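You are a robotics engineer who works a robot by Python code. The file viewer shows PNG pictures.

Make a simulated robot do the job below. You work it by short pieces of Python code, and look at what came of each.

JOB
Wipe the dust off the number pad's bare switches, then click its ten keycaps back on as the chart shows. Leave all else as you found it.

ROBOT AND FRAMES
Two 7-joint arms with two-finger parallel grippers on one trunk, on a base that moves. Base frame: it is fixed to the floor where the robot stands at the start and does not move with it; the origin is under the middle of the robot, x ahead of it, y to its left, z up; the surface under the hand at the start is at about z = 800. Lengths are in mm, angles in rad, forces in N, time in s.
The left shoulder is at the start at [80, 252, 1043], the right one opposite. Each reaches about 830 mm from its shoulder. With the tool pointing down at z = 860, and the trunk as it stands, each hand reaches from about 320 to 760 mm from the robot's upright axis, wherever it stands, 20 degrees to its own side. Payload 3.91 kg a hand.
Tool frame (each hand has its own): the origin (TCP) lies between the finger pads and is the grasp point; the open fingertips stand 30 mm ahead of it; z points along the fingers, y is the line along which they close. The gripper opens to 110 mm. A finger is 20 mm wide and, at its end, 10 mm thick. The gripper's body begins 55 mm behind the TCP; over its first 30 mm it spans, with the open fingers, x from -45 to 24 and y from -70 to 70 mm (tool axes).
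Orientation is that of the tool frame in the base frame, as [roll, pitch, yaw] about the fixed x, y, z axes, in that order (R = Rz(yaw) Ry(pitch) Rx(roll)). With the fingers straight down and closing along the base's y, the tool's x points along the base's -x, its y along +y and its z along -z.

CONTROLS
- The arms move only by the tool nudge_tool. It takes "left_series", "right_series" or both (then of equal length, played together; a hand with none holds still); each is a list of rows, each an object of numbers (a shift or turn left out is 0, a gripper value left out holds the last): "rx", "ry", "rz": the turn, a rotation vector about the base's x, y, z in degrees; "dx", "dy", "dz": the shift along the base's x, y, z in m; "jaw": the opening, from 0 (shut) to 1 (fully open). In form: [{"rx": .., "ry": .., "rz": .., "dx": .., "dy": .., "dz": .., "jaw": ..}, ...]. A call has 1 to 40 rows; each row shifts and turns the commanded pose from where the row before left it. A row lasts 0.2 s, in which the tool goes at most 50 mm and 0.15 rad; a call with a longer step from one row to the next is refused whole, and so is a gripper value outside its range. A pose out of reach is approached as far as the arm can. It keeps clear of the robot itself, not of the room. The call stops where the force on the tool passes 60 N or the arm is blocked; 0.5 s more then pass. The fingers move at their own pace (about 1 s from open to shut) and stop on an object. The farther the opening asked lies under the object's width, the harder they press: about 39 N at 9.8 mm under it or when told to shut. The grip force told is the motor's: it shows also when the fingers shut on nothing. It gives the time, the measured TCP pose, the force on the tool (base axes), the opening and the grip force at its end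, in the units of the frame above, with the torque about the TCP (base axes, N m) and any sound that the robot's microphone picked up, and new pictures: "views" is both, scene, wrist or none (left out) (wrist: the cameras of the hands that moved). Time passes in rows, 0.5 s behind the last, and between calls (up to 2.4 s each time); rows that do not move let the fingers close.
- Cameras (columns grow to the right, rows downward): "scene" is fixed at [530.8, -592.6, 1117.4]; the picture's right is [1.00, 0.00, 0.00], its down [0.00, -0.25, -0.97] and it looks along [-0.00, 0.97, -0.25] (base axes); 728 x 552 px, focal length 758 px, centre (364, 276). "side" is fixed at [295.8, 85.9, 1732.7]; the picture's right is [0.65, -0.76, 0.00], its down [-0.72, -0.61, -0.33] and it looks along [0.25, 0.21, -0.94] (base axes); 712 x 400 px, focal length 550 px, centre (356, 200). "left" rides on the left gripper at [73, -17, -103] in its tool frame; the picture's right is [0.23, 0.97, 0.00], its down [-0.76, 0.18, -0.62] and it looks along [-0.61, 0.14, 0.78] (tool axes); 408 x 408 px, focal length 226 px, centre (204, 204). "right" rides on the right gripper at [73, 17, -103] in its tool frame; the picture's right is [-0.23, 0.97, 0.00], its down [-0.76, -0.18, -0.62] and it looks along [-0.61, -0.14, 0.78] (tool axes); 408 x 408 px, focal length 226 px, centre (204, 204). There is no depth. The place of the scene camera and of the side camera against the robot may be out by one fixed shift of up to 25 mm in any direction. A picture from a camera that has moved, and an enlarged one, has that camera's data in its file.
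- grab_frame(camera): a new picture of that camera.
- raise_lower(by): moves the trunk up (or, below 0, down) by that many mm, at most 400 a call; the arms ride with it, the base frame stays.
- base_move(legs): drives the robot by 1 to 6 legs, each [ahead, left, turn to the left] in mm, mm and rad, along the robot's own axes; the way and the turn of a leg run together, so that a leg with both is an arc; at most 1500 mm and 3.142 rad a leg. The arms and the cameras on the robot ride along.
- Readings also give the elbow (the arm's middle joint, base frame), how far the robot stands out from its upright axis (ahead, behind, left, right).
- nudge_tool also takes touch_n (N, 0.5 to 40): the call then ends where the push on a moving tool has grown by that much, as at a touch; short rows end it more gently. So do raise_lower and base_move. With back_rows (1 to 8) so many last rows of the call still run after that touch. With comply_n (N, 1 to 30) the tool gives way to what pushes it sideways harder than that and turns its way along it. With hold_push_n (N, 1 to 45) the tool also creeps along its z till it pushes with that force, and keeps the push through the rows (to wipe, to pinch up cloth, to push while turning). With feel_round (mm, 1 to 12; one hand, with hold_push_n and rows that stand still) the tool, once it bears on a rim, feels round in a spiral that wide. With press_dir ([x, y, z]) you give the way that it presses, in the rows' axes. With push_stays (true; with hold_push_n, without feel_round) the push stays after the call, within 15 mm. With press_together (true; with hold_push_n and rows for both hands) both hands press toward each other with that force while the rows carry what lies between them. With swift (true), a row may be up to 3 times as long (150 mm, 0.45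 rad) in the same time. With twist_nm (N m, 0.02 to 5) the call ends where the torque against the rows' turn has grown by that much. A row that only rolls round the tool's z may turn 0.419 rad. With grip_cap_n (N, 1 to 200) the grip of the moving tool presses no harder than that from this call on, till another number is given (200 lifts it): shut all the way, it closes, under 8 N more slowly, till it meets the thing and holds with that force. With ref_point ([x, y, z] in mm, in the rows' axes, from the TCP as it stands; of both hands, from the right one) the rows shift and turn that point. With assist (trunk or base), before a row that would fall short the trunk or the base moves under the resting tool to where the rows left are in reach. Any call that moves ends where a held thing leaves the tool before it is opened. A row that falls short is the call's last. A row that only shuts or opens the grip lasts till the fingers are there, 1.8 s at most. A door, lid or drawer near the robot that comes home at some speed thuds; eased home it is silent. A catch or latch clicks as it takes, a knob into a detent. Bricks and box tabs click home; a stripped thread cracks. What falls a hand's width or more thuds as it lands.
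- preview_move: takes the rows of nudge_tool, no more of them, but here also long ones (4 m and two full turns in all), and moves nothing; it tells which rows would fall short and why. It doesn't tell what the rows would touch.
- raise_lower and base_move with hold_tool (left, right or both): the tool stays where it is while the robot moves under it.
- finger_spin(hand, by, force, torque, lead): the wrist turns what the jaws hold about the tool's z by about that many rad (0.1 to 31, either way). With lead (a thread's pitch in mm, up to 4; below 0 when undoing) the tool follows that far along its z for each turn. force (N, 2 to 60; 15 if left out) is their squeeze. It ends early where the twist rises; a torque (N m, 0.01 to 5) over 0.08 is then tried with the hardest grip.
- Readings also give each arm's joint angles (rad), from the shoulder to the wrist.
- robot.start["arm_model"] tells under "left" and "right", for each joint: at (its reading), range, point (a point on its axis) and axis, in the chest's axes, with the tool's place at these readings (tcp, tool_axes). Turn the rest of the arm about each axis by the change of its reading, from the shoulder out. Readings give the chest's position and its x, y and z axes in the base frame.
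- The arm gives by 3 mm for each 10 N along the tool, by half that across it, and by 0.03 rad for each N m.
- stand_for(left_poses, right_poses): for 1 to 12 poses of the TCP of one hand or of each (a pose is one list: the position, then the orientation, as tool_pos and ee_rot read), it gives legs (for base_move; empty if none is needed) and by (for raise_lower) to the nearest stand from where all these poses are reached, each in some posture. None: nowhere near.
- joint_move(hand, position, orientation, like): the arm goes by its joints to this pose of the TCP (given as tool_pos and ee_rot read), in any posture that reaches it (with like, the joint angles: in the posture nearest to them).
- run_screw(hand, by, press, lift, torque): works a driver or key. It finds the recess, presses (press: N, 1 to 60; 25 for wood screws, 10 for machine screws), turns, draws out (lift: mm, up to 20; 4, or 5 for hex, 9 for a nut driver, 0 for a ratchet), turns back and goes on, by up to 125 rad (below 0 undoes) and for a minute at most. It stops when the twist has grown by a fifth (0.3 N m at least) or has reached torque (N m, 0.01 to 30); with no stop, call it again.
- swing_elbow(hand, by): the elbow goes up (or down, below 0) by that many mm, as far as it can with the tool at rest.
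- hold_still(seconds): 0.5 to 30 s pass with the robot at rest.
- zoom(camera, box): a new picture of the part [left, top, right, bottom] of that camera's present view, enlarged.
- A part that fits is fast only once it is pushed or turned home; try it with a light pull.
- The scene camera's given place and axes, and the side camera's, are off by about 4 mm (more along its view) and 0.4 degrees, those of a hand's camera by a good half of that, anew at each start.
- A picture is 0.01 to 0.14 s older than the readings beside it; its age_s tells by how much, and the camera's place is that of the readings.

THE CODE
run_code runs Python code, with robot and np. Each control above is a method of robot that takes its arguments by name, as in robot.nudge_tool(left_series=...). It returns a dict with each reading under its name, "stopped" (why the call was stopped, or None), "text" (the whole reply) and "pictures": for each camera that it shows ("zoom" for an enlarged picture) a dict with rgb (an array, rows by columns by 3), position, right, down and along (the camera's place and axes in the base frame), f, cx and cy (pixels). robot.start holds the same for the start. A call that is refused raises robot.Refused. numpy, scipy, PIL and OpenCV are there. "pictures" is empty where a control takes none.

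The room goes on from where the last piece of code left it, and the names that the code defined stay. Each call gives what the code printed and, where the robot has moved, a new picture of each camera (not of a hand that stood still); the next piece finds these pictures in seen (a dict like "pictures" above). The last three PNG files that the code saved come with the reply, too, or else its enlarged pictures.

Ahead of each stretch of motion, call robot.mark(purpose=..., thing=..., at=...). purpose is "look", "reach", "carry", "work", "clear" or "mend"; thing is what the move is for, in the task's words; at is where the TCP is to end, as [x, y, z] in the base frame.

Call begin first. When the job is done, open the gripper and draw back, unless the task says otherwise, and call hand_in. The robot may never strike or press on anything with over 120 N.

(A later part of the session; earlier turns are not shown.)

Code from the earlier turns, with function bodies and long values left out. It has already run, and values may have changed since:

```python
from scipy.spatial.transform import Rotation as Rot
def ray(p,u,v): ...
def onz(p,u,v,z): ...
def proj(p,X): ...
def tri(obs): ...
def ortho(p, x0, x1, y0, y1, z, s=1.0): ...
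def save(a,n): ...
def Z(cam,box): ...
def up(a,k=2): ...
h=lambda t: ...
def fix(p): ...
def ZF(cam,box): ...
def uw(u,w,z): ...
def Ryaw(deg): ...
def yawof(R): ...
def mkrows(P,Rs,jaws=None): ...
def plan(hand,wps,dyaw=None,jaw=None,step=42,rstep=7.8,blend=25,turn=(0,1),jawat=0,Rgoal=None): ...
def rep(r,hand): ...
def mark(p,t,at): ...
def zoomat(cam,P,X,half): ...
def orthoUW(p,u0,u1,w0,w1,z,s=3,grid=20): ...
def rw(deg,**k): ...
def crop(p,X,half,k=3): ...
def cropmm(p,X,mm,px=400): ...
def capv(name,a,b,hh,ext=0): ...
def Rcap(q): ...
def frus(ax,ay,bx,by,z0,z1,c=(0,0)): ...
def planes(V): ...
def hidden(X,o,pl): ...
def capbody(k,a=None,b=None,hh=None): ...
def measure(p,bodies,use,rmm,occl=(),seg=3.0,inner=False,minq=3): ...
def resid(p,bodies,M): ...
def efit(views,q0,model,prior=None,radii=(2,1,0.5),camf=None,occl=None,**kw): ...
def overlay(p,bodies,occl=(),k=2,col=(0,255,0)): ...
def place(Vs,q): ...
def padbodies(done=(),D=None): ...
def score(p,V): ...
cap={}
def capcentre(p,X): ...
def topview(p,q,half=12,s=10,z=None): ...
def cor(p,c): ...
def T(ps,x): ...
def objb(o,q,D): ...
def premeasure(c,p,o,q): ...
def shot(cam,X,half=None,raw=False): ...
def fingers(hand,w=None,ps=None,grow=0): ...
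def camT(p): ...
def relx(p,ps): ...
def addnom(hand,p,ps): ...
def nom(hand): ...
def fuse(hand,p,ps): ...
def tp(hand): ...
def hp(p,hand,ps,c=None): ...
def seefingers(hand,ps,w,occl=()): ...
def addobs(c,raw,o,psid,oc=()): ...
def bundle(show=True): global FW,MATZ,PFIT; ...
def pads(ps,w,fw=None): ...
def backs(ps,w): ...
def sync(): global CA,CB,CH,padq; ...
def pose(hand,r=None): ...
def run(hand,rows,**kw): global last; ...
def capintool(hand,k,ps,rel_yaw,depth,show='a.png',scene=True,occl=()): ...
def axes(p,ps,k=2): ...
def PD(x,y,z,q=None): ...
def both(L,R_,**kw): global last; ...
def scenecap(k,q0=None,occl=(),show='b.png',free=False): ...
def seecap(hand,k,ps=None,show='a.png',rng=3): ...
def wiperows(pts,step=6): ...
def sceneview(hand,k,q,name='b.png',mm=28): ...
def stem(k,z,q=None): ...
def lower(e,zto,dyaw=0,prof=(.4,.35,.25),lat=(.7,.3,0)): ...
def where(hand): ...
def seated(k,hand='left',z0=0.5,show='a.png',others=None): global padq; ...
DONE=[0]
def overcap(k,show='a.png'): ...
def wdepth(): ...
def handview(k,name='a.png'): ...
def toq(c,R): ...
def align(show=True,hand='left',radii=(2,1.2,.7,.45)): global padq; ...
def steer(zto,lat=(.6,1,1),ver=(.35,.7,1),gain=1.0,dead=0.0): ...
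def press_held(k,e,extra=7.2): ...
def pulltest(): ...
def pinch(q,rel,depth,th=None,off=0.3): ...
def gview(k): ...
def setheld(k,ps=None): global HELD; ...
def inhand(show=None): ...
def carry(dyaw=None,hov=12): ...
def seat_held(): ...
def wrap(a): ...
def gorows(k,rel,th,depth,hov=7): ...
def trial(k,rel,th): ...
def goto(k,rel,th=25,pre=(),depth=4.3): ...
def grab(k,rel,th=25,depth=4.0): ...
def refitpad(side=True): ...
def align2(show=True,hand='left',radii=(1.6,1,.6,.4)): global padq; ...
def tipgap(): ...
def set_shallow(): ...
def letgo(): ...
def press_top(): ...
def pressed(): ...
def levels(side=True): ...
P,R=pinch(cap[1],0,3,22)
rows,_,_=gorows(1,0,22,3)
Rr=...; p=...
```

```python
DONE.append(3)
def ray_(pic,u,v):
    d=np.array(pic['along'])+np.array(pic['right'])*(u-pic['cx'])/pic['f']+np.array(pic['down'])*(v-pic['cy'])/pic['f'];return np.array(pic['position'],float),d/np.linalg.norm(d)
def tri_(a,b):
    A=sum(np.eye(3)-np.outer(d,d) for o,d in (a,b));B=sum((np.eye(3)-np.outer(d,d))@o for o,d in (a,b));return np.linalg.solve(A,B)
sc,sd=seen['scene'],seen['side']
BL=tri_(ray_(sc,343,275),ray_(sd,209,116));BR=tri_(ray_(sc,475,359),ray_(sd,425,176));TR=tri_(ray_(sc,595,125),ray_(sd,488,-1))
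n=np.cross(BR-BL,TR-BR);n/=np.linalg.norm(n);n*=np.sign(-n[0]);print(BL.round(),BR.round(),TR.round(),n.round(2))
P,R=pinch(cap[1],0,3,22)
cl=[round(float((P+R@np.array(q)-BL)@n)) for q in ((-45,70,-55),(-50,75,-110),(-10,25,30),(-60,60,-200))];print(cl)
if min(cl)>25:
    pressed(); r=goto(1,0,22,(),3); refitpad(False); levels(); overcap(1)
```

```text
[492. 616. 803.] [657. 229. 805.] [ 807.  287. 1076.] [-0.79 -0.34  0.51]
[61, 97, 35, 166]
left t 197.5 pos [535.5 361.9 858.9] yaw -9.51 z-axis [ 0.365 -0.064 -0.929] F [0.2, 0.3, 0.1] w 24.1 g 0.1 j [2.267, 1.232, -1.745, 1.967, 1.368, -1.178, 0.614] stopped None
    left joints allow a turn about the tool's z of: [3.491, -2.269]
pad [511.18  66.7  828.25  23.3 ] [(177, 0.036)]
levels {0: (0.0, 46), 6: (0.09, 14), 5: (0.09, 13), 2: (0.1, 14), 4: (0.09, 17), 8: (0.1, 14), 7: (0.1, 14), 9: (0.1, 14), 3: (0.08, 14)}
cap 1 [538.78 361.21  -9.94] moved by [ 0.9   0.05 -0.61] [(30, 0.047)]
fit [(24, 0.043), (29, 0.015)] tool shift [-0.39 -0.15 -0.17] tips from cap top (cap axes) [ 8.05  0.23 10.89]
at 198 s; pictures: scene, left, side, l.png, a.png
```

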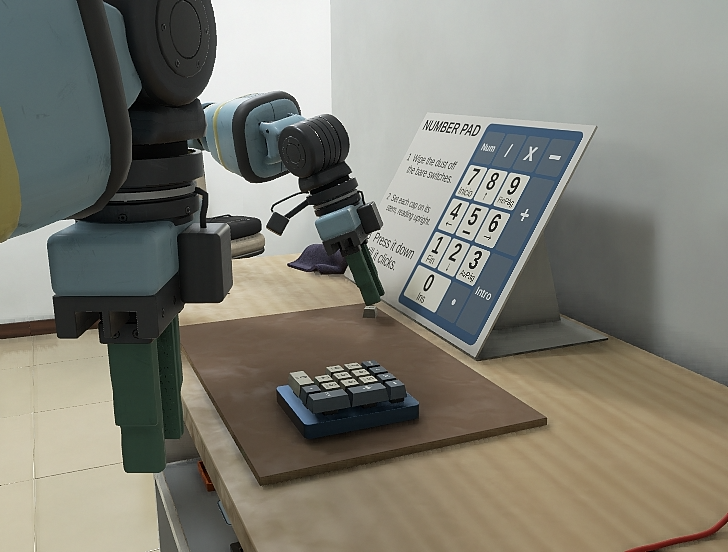

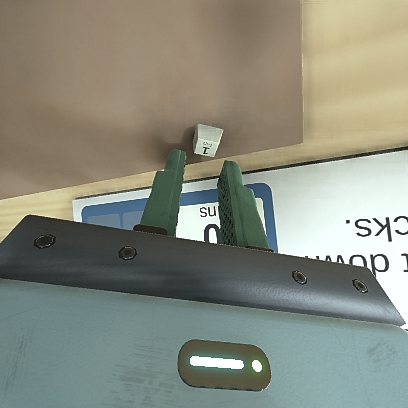

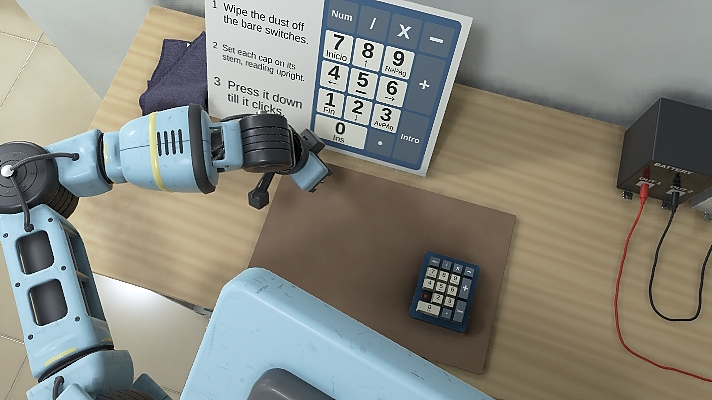

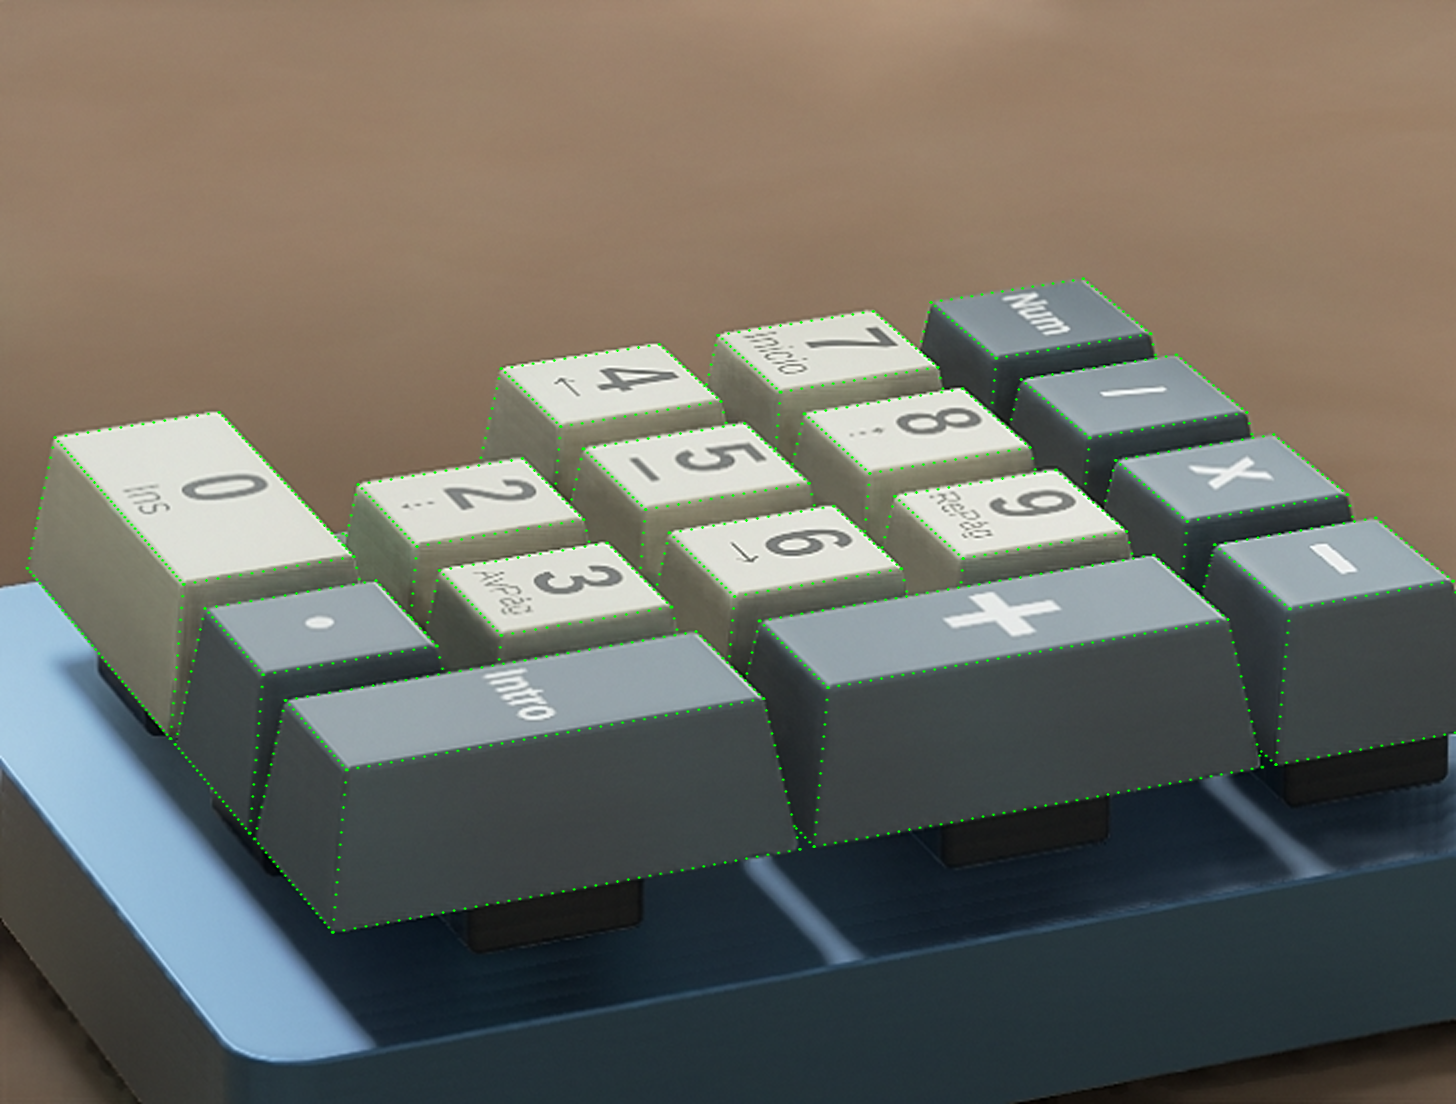

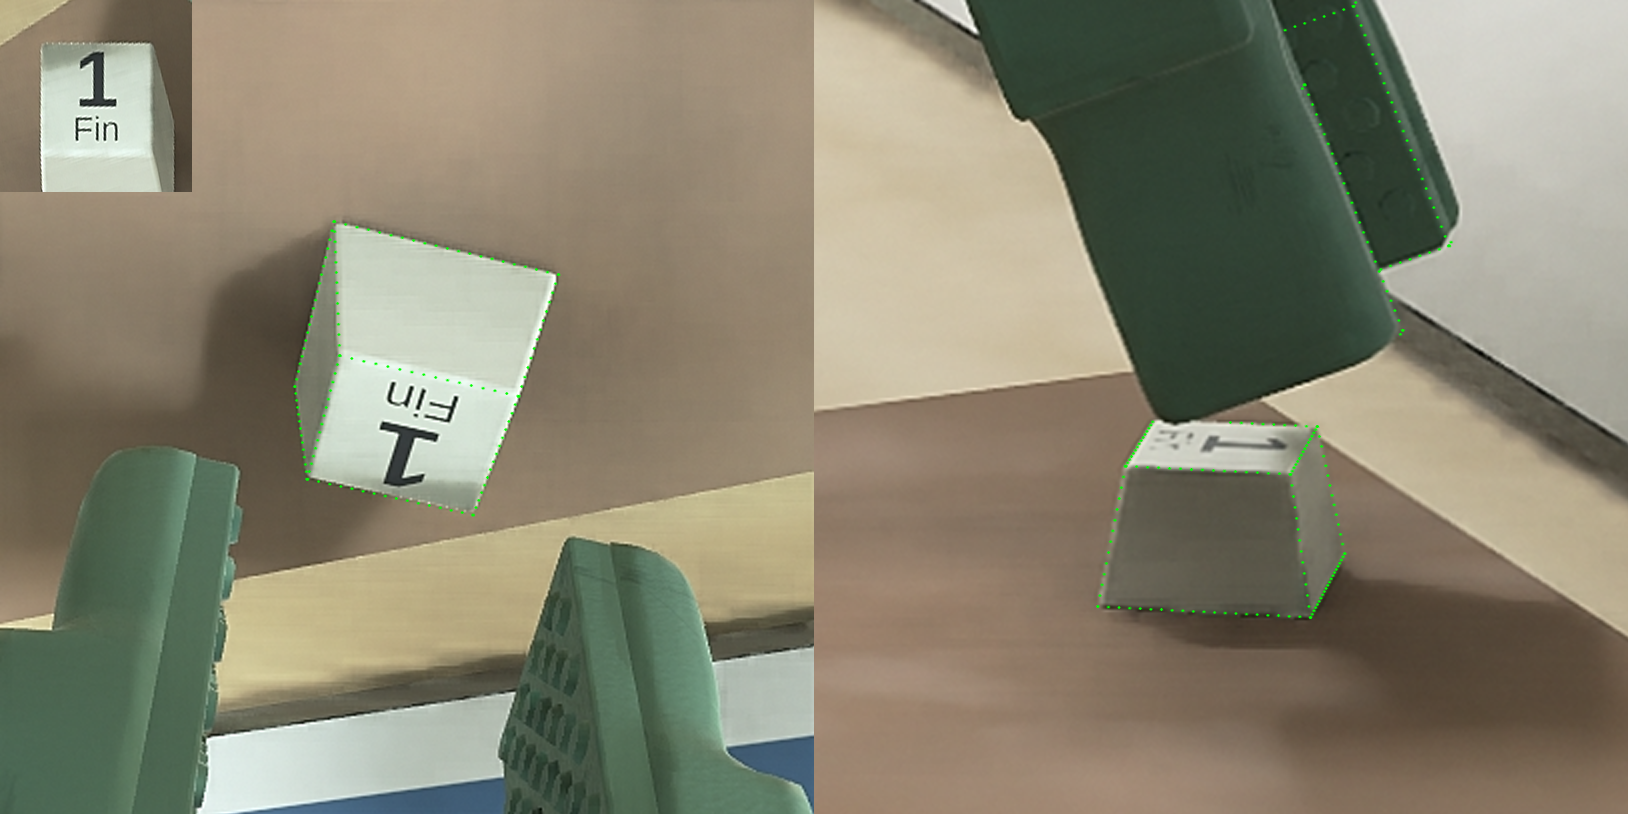

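```python
r,d=grab(1,0,22,3.0)
if r['left_ft_force'][2]<1.8 and 1.6<d<3.4: C,e=carry()
```

```text
left t 199.6 pos [536.  361.1 849.4] yaw -9.62 z-axis [ 0.365 -0.065 -0.929] F [0.0, 0.1, -0.4] w 13.8 g 10.4 j [2.246, 1.229, -1.751, 1.962, 1.351, -1.157, 0.621] stopped None
    left joints allow a turn about the tool's z of: [3.665, -2.269]
in hand [13.09 -0.05 38.59] tilt [-0.2  2. ] [(34, 0.013)]
depth 2.55
left t 202.6 pos [482.9  76.3 880.2] yaw 23.30 z-axis [ 0.341  0.147 -0.928] F [-0.5, -0.4, -0.1] w 13.8 g 10.5 j [2.295, 0.4, -1.689, 2.004, 1.318, -1.621, 2.007] stopped None
    left joints allow a turn about the tool's z of: [5.061, -1.047]
fit [(101, 0.03), (275, 0.05), (289, 0.039)] cap edges [(26, [0.03, 0.05]), (20, [0.02, 0.09])] tool shift [1.15 0.05 0.18] pad [511.21  66.73 828.25  23.28] 
 cap in tool [13.07 -0.03 38.58] tilt [0.34 0.94] | off seat (up,left,z) [ 0.33  0.56 10.61] yaw off -0.20
at 203 s; pictures: scene, left, side, g.png, a.png
```

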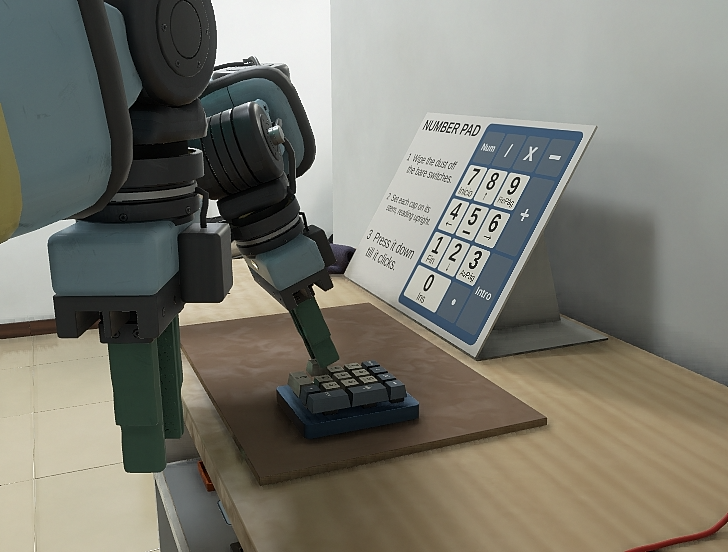

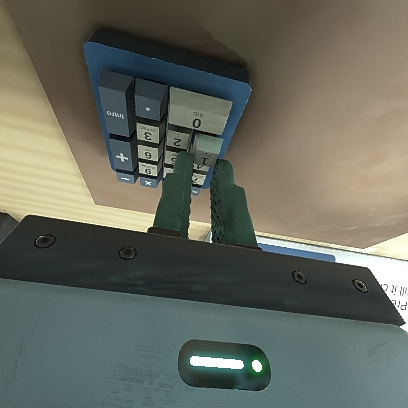

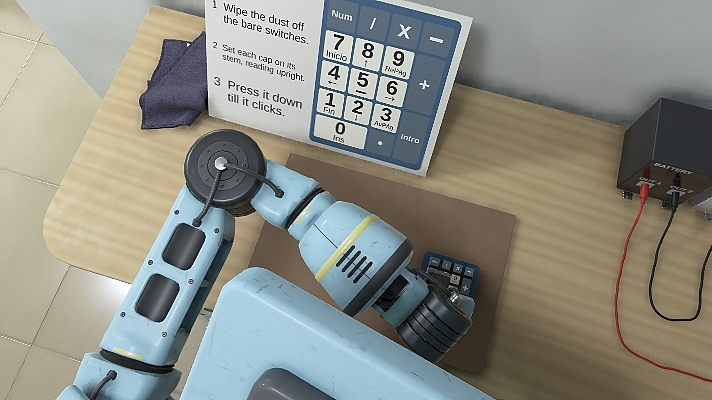

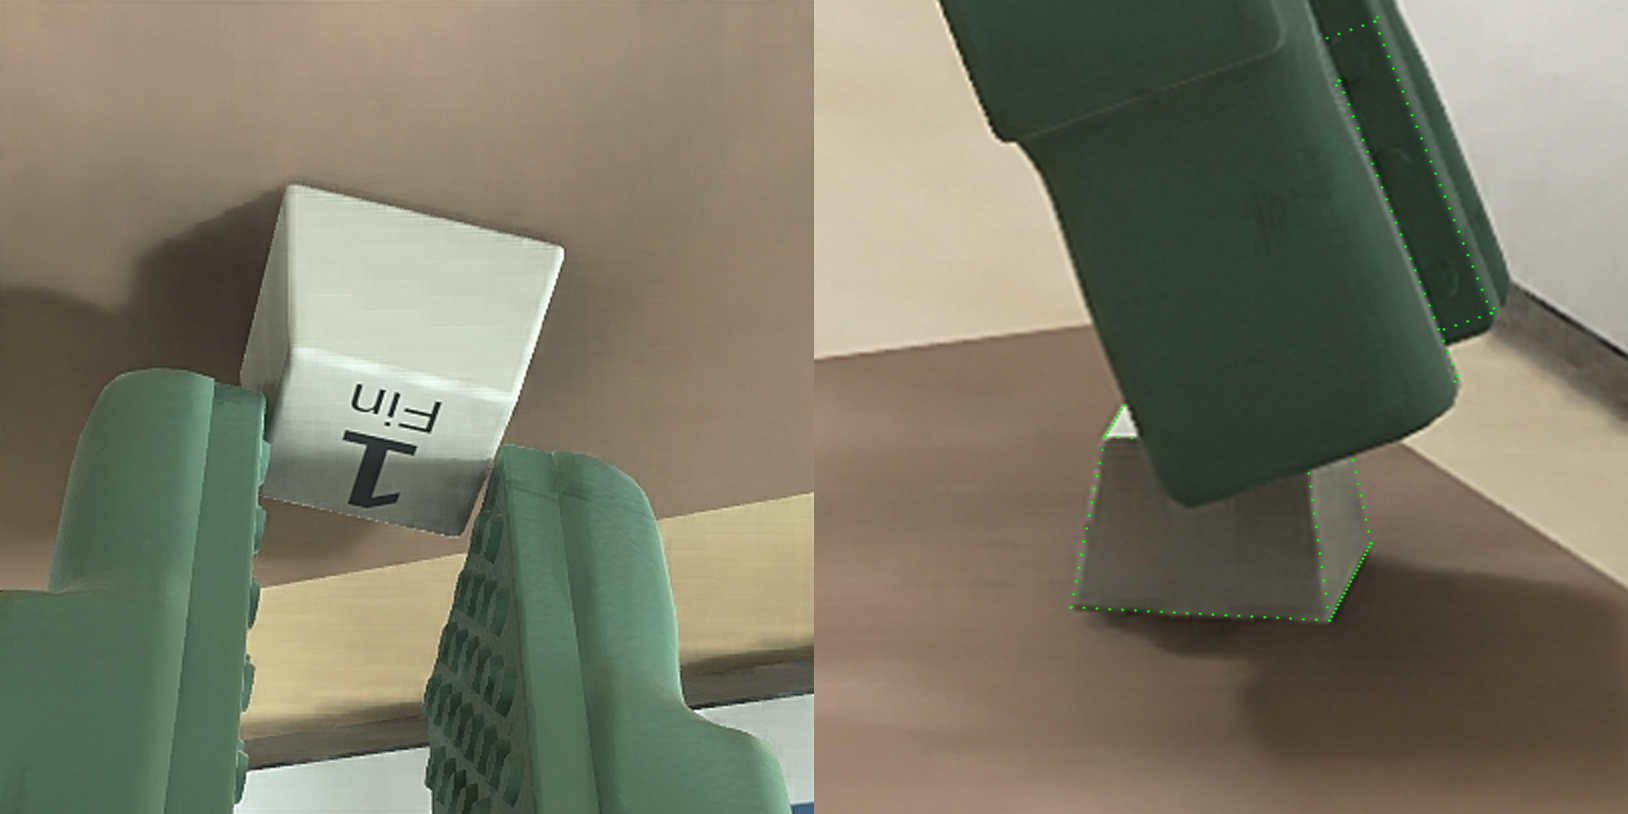

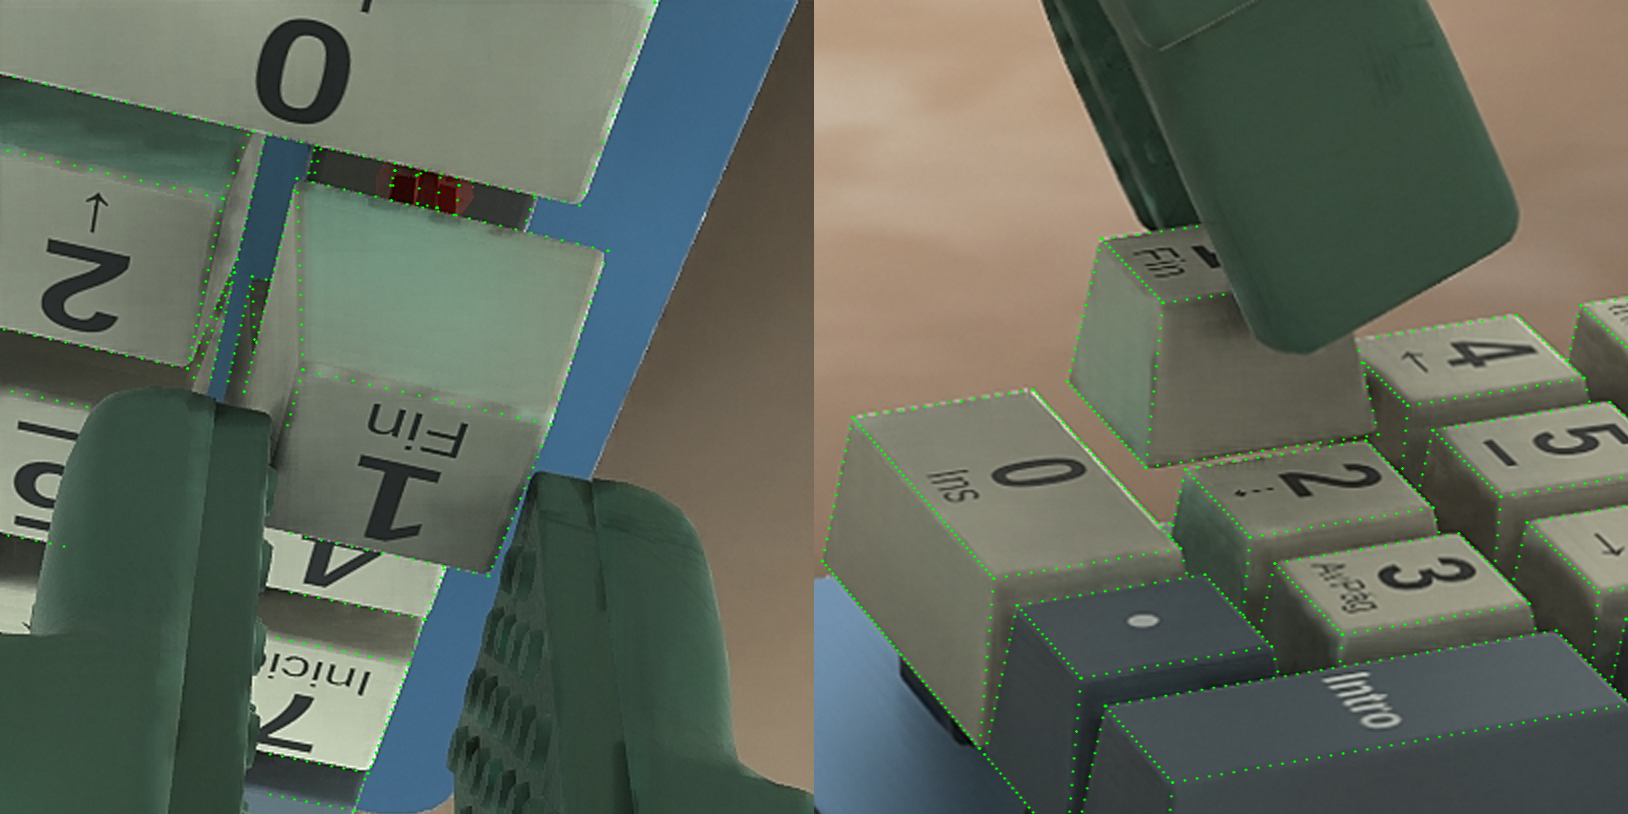

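```python
C,e=set_shallow()
```

```text
left t 203.5 pos [484.3  74.6 877.6] yaw 23.30 z-axis [ 0.341  0.147 -0.928] F [-0.1, 0.1, 0.7] w 13.8 g 10.0 j [2.288, 0.398, -1.693, 1.998, 1.311, -1.616, 2.007] stopped None
    left joints allow a turn about the tool's z of: [5.061, -1.047]
fit [(87, 0.027), (292, 0.051), (286, 0.043)] tilt [0.37 0.96] | off seat [ 0.51 -0.64  7.22] yaw off -0.22 tips over keys 4.66
left t 204.6 pos [484.2  74.5 872.6] yaw 23.23 z-axis [ 0.345  0.148 -0.927] F [-0.5, 0.3, -0.8] w 13.8 g 10.5 j [2.297, 0.394, -1.709, 2.004, 1.311, -1.604, 2.016] stopped None
    left joints allow a turn about the tool's z of: [5.061, -1.047]
fit [(80, 0.035), (251, 0.04), (256, 0.035)] tilt [0.35 0.8 ] | off seat [-0.13 -0.35  2.92] yaw off -0.23 tips over keys 0.35
at 205 s; pictures: scene, left, side, a.png
```

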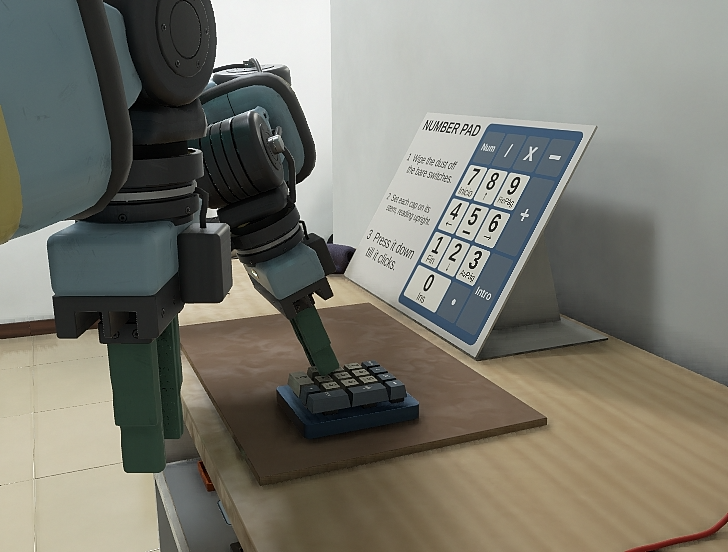

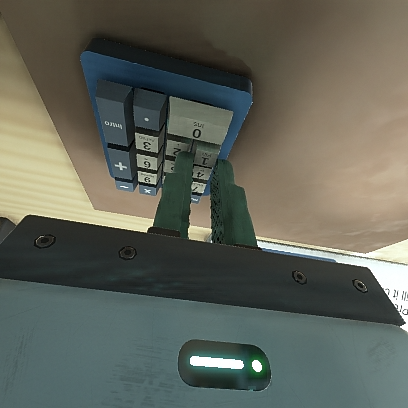

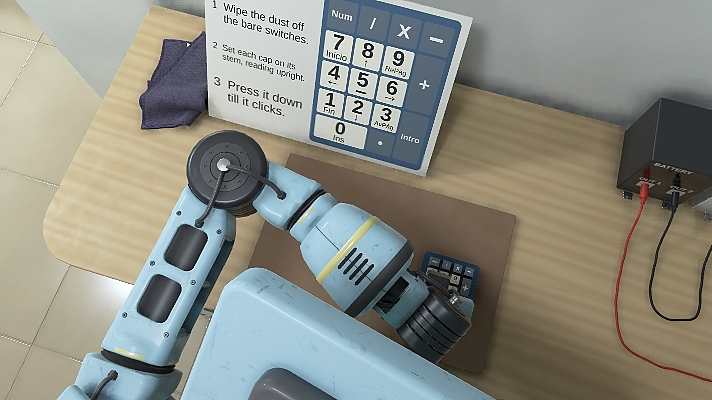

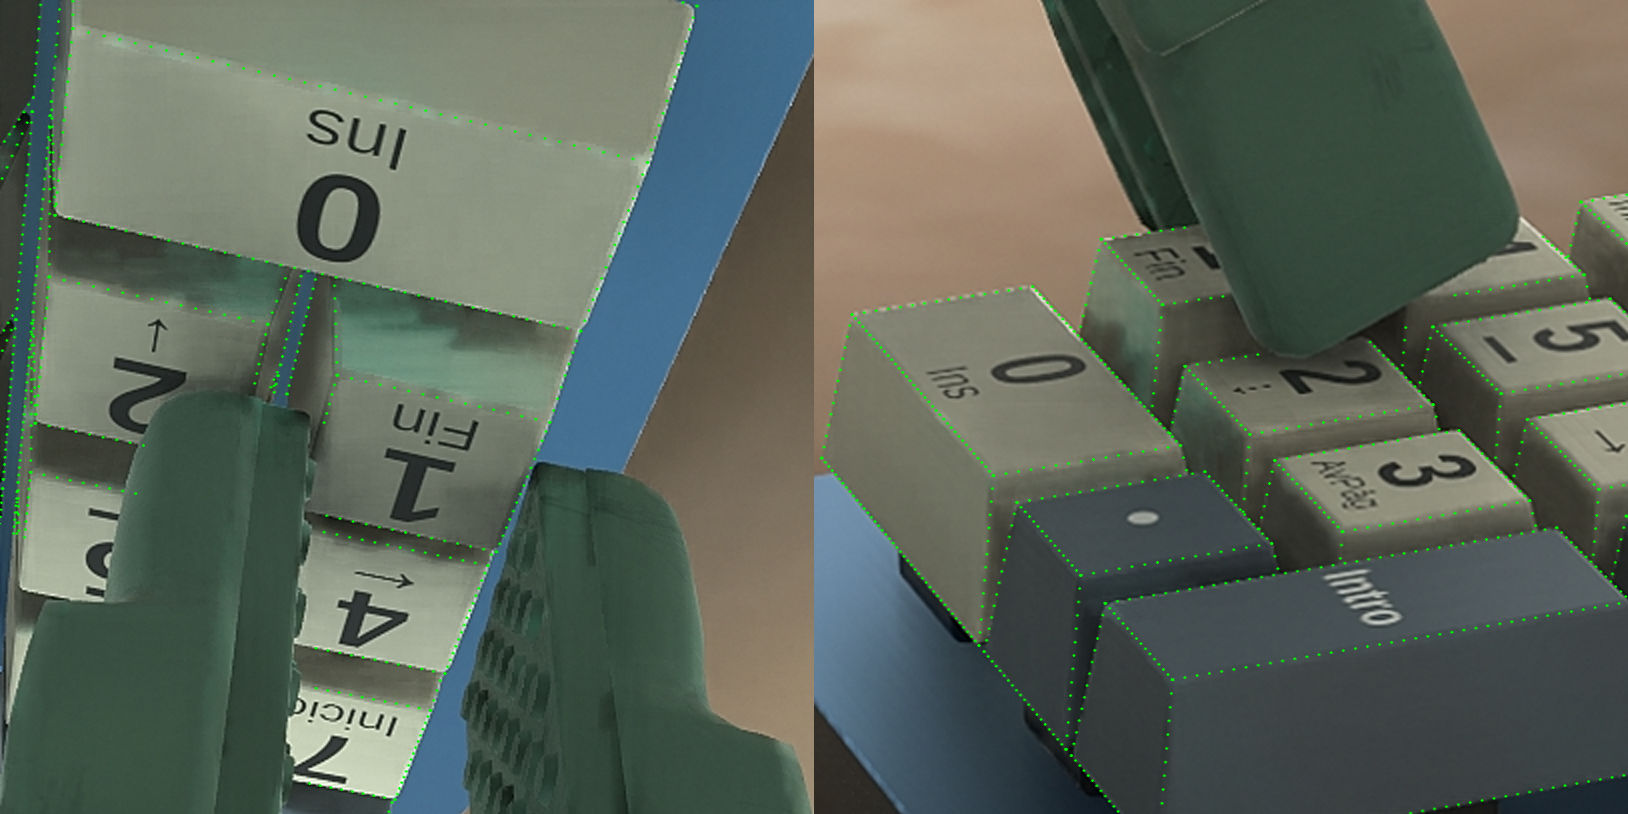

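```python
C,e=letgo()
if np.linalg.norm(e[:2])<0.6 and 0.8<e[2]<1.7:
    r=press_top()
```

```text
left t 205.6 pos [483.6  75.5 877. ] yaw 23.10 z-axis [ 0.344  0.143 -0.928] F [0.7, 0.2, -0.1] w 18.0 g 0.0 j [2.302, 0.398, -1.702, 2.005, 1.318, -1.609, 2.012] stopped None
    left joints allow a turn about the tool's z of: [5.061, -1.047]
fit [(49, 0.036), (200, 0.048), (213, 0.03)] tool shift [-0.    1.27 -0.14] tool over stem [  8.83   0.2  848.25] 
 cap 1 tilt [-0.65 -0.24] off seat [ 0.01 -0.05  1.17] yaw off -0.55
left t 208.2 pos [484.3  75.5 873.4] yaw 23.37 z-axis [ 0.353  0.148 -0.924] F [-1.5, 1.7, 18.3] w 0.0 g 0.1 j [2.29, 0.396, -1.707, 2.007, 1.299, -1.607, 2.021] stopped None
    left joints allow a turn about the tool's z of: [5.061, -1.047] | heard: snap
F [-1.5  1.7 18.3] torque [0.13, -0.03, 0.02] bears at (up,left) 5.5 2.2
at 208 s; pictures: scene, left, side, a.png
```

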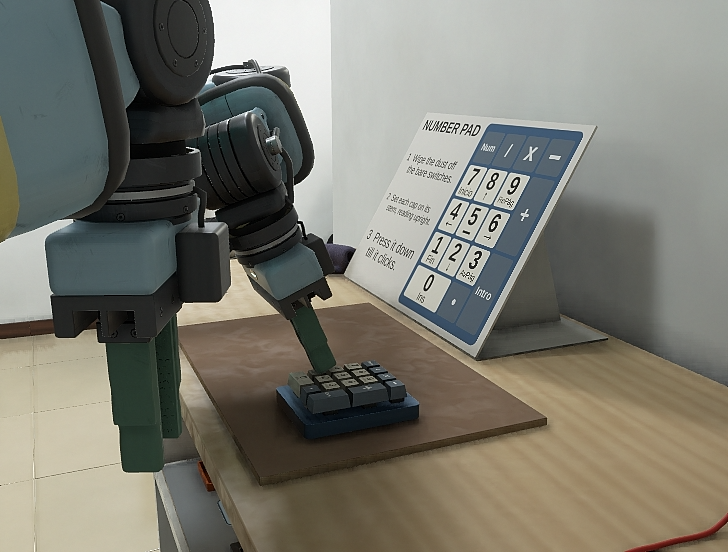

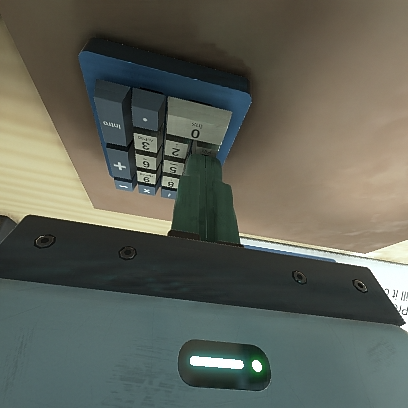

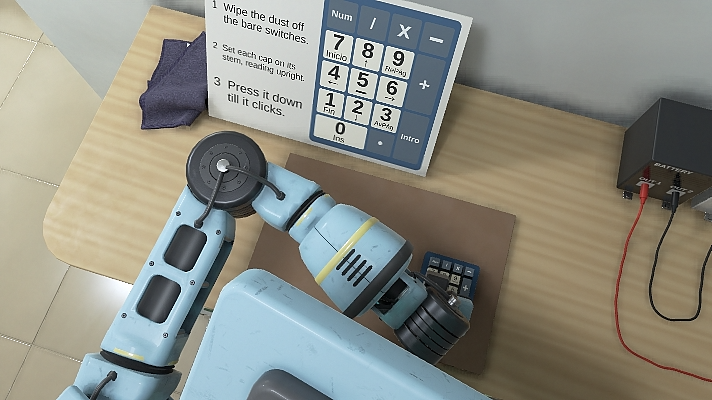

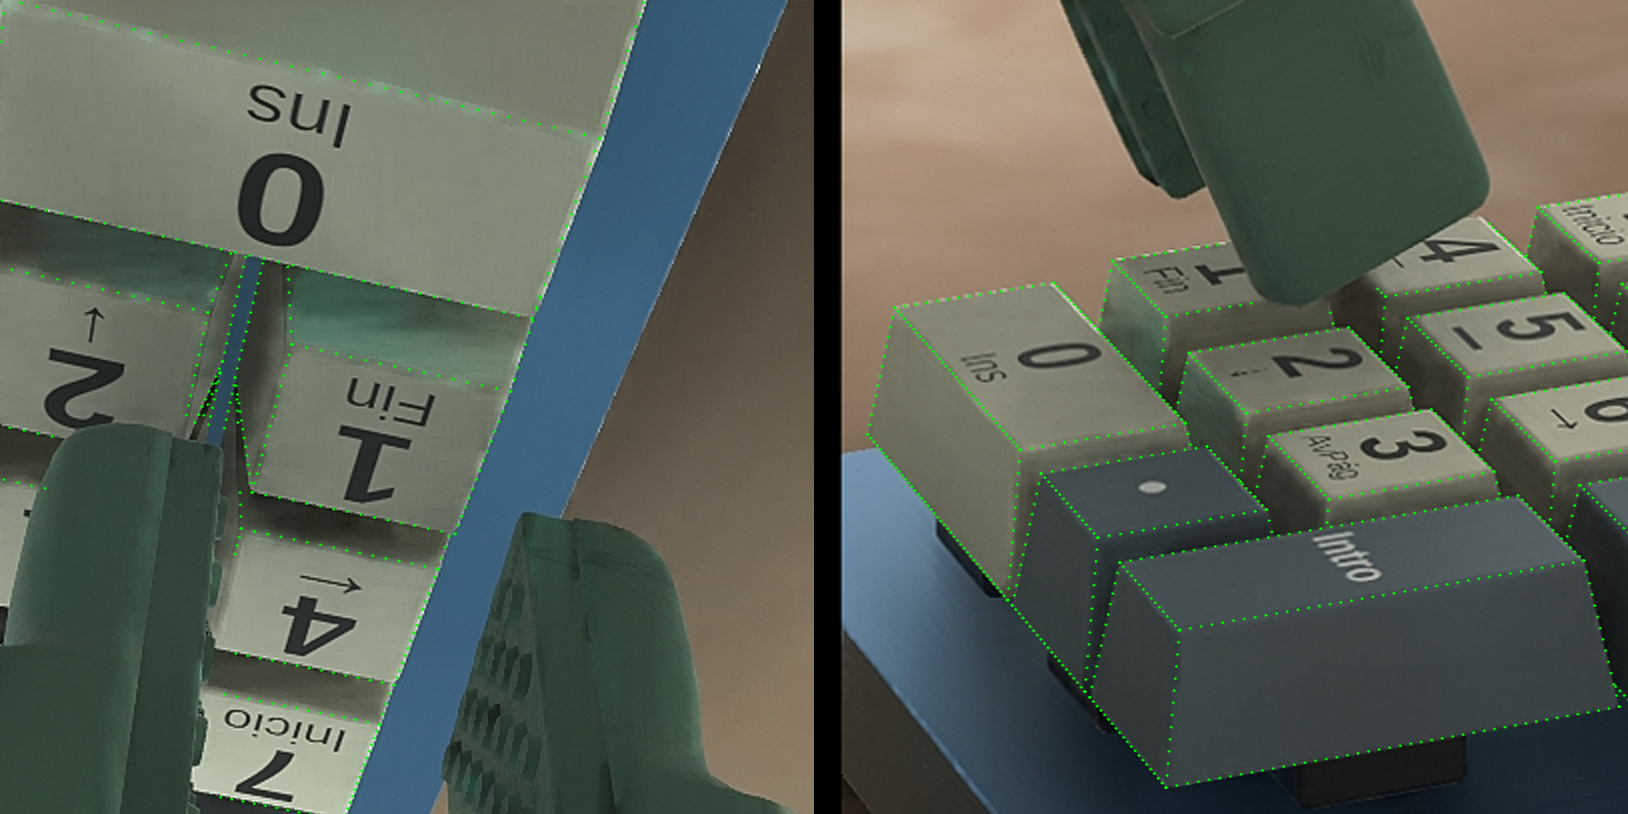

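```python
DONE.append(1);pressed()
p0,Rc=pose('left');end=[455,255,980]
rows=plan('left',[[p0[0],p0[1],915],end],dyaw=-yawof(Rc),Rgoal=Ryaw(0),jaw=110,jawat=.3,blend=25,turn=(.2,.95),step=32,rstep=8.3)
rr=[dict(jaw=1.0) for _ in rows]
pv=robot.preview_move(left_series=rows,right_series=rr)['text'];print(pv,len(rows));print([{k:round(v,3) for k,v in w.items()} for w in rows])
if pv.strip()=='every row is in reach':
    mark('clear','number pad',end)
    r=both(rows,rr)
    refitpad(False);levels()
    z=robot.zoom(camera='side',box=[385,243,505,343])['pictures']['zoom']['rgb']
    save(up(z,2) if z.shape[0]<600 else z,'s.png')
    a=robot.start['pictures']['side']['rgb'];b=robot.grab_frame(camera='side')['pictures']['side']['rgb']
    import cv2
    save(cv2.resize(np.vstack([a,b]),None,fx=1.7,fy=1.7,interpolation=cv2.INTER_CUBIC),'c.png')
```

```text
every row is in reach 9
[{'dx': 0.0, 'dy': 0.0, 'dz': 0.013, 'rx': 0.0, 'ry': 0.0, 'rz': 0.0}, {'dx': -0.0, 'dy': 0.002, 'dz': 0.028, 'rx': 0.0, 'ry': 0.0, 'rz': 0.0}, {'dx': -0.004, 'dy': 0.022, 'dz': 0.021, 'rx': -0.053, 'ry': 3.076, 'rz': -3.196, 'jaw': 1.0}, {'dx': -0.005, 'dy': 0.029, 'dz': 0.011, 'rx': -0.318, 'ry': 3.945, 'rz': -4.083, 'jaw': 1.0}, {'dx': -0.005, 'dy': 0.029, 'dz': 0.011, 'rx': -0.598, 'ry': 3.948, 'rz': -4.049, 'jaw': 1.0}, {'dx': -0.005, 'dy': 0.029, 'dz': 0.011, 'rx': -0.874, 'ry': 3.951, 'rz': -3.995, 'jaw': 1.0}, {'dx': -0.005, 'dy': 0.029, 'dz': 0.011, 'rx': -1.146, 'ry': 3.954, 'rz': -3.923, 'jaw': 1.0}, {'dx': -0.004, 'dy': 0.026, 'dz': 0.01, 'rx': -1.259, 'ry': 3.562, 'rz': -3.453, 'jaw': 1.0}, {'dx': -0.002, 'dy': 0.012, 'dz': 0.004, 'rx': -0.03, 'ry': 0.079, 'rz': -0.076, 'jaw': 1.0}]
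left t 210.5 pos [455.4 255.6 982.7] yaw -0.03 z-axis [-0.007  0.001 -1.   ] F [0.5, 0.1, -0.2] w 109.9 g 0.1 j [2.396, 0.953, -1.475, 1.998, 1.833, -1.782, 1.08] stopped None
    left joints allow a turn about the tool's z of: [4.014, -1.92] | right joints allow a turn about the tool's z of: [4.887, -1.047]
right t 210.5 pos [ 421.1 -239.9  947.5] yaw -0.09 z-axis [ 0.007  0.005 -1.   ] F [-0.9, 0.0, -0.6] w 110.0 g 0.0 j [2.203, 0.974, -1.318, 2.173, -1.381, 1.789, -1.915] stopped None
    left joints allow a turn about the tool's z of: [4.014, -1.92] | right joints allow a turn about the tool's z of: [4.887, -1.047]
pad [511.21  66.48 828.25  23.42] [(183, 0.03)]
levels {0: (-0.01, 46), 6: (0.07, 14), 5: (0.07, 14), 2: (0.06, 14), 4: (0.09, 14), 8: (0.07, 14), 7: (0.08, 14), 9: (0.08, 14), 3: (0.06, 12), 1: (0.1, 14)}
at 210 s; pictures: scene, right, left, side, l.png, s.png, c.png
```

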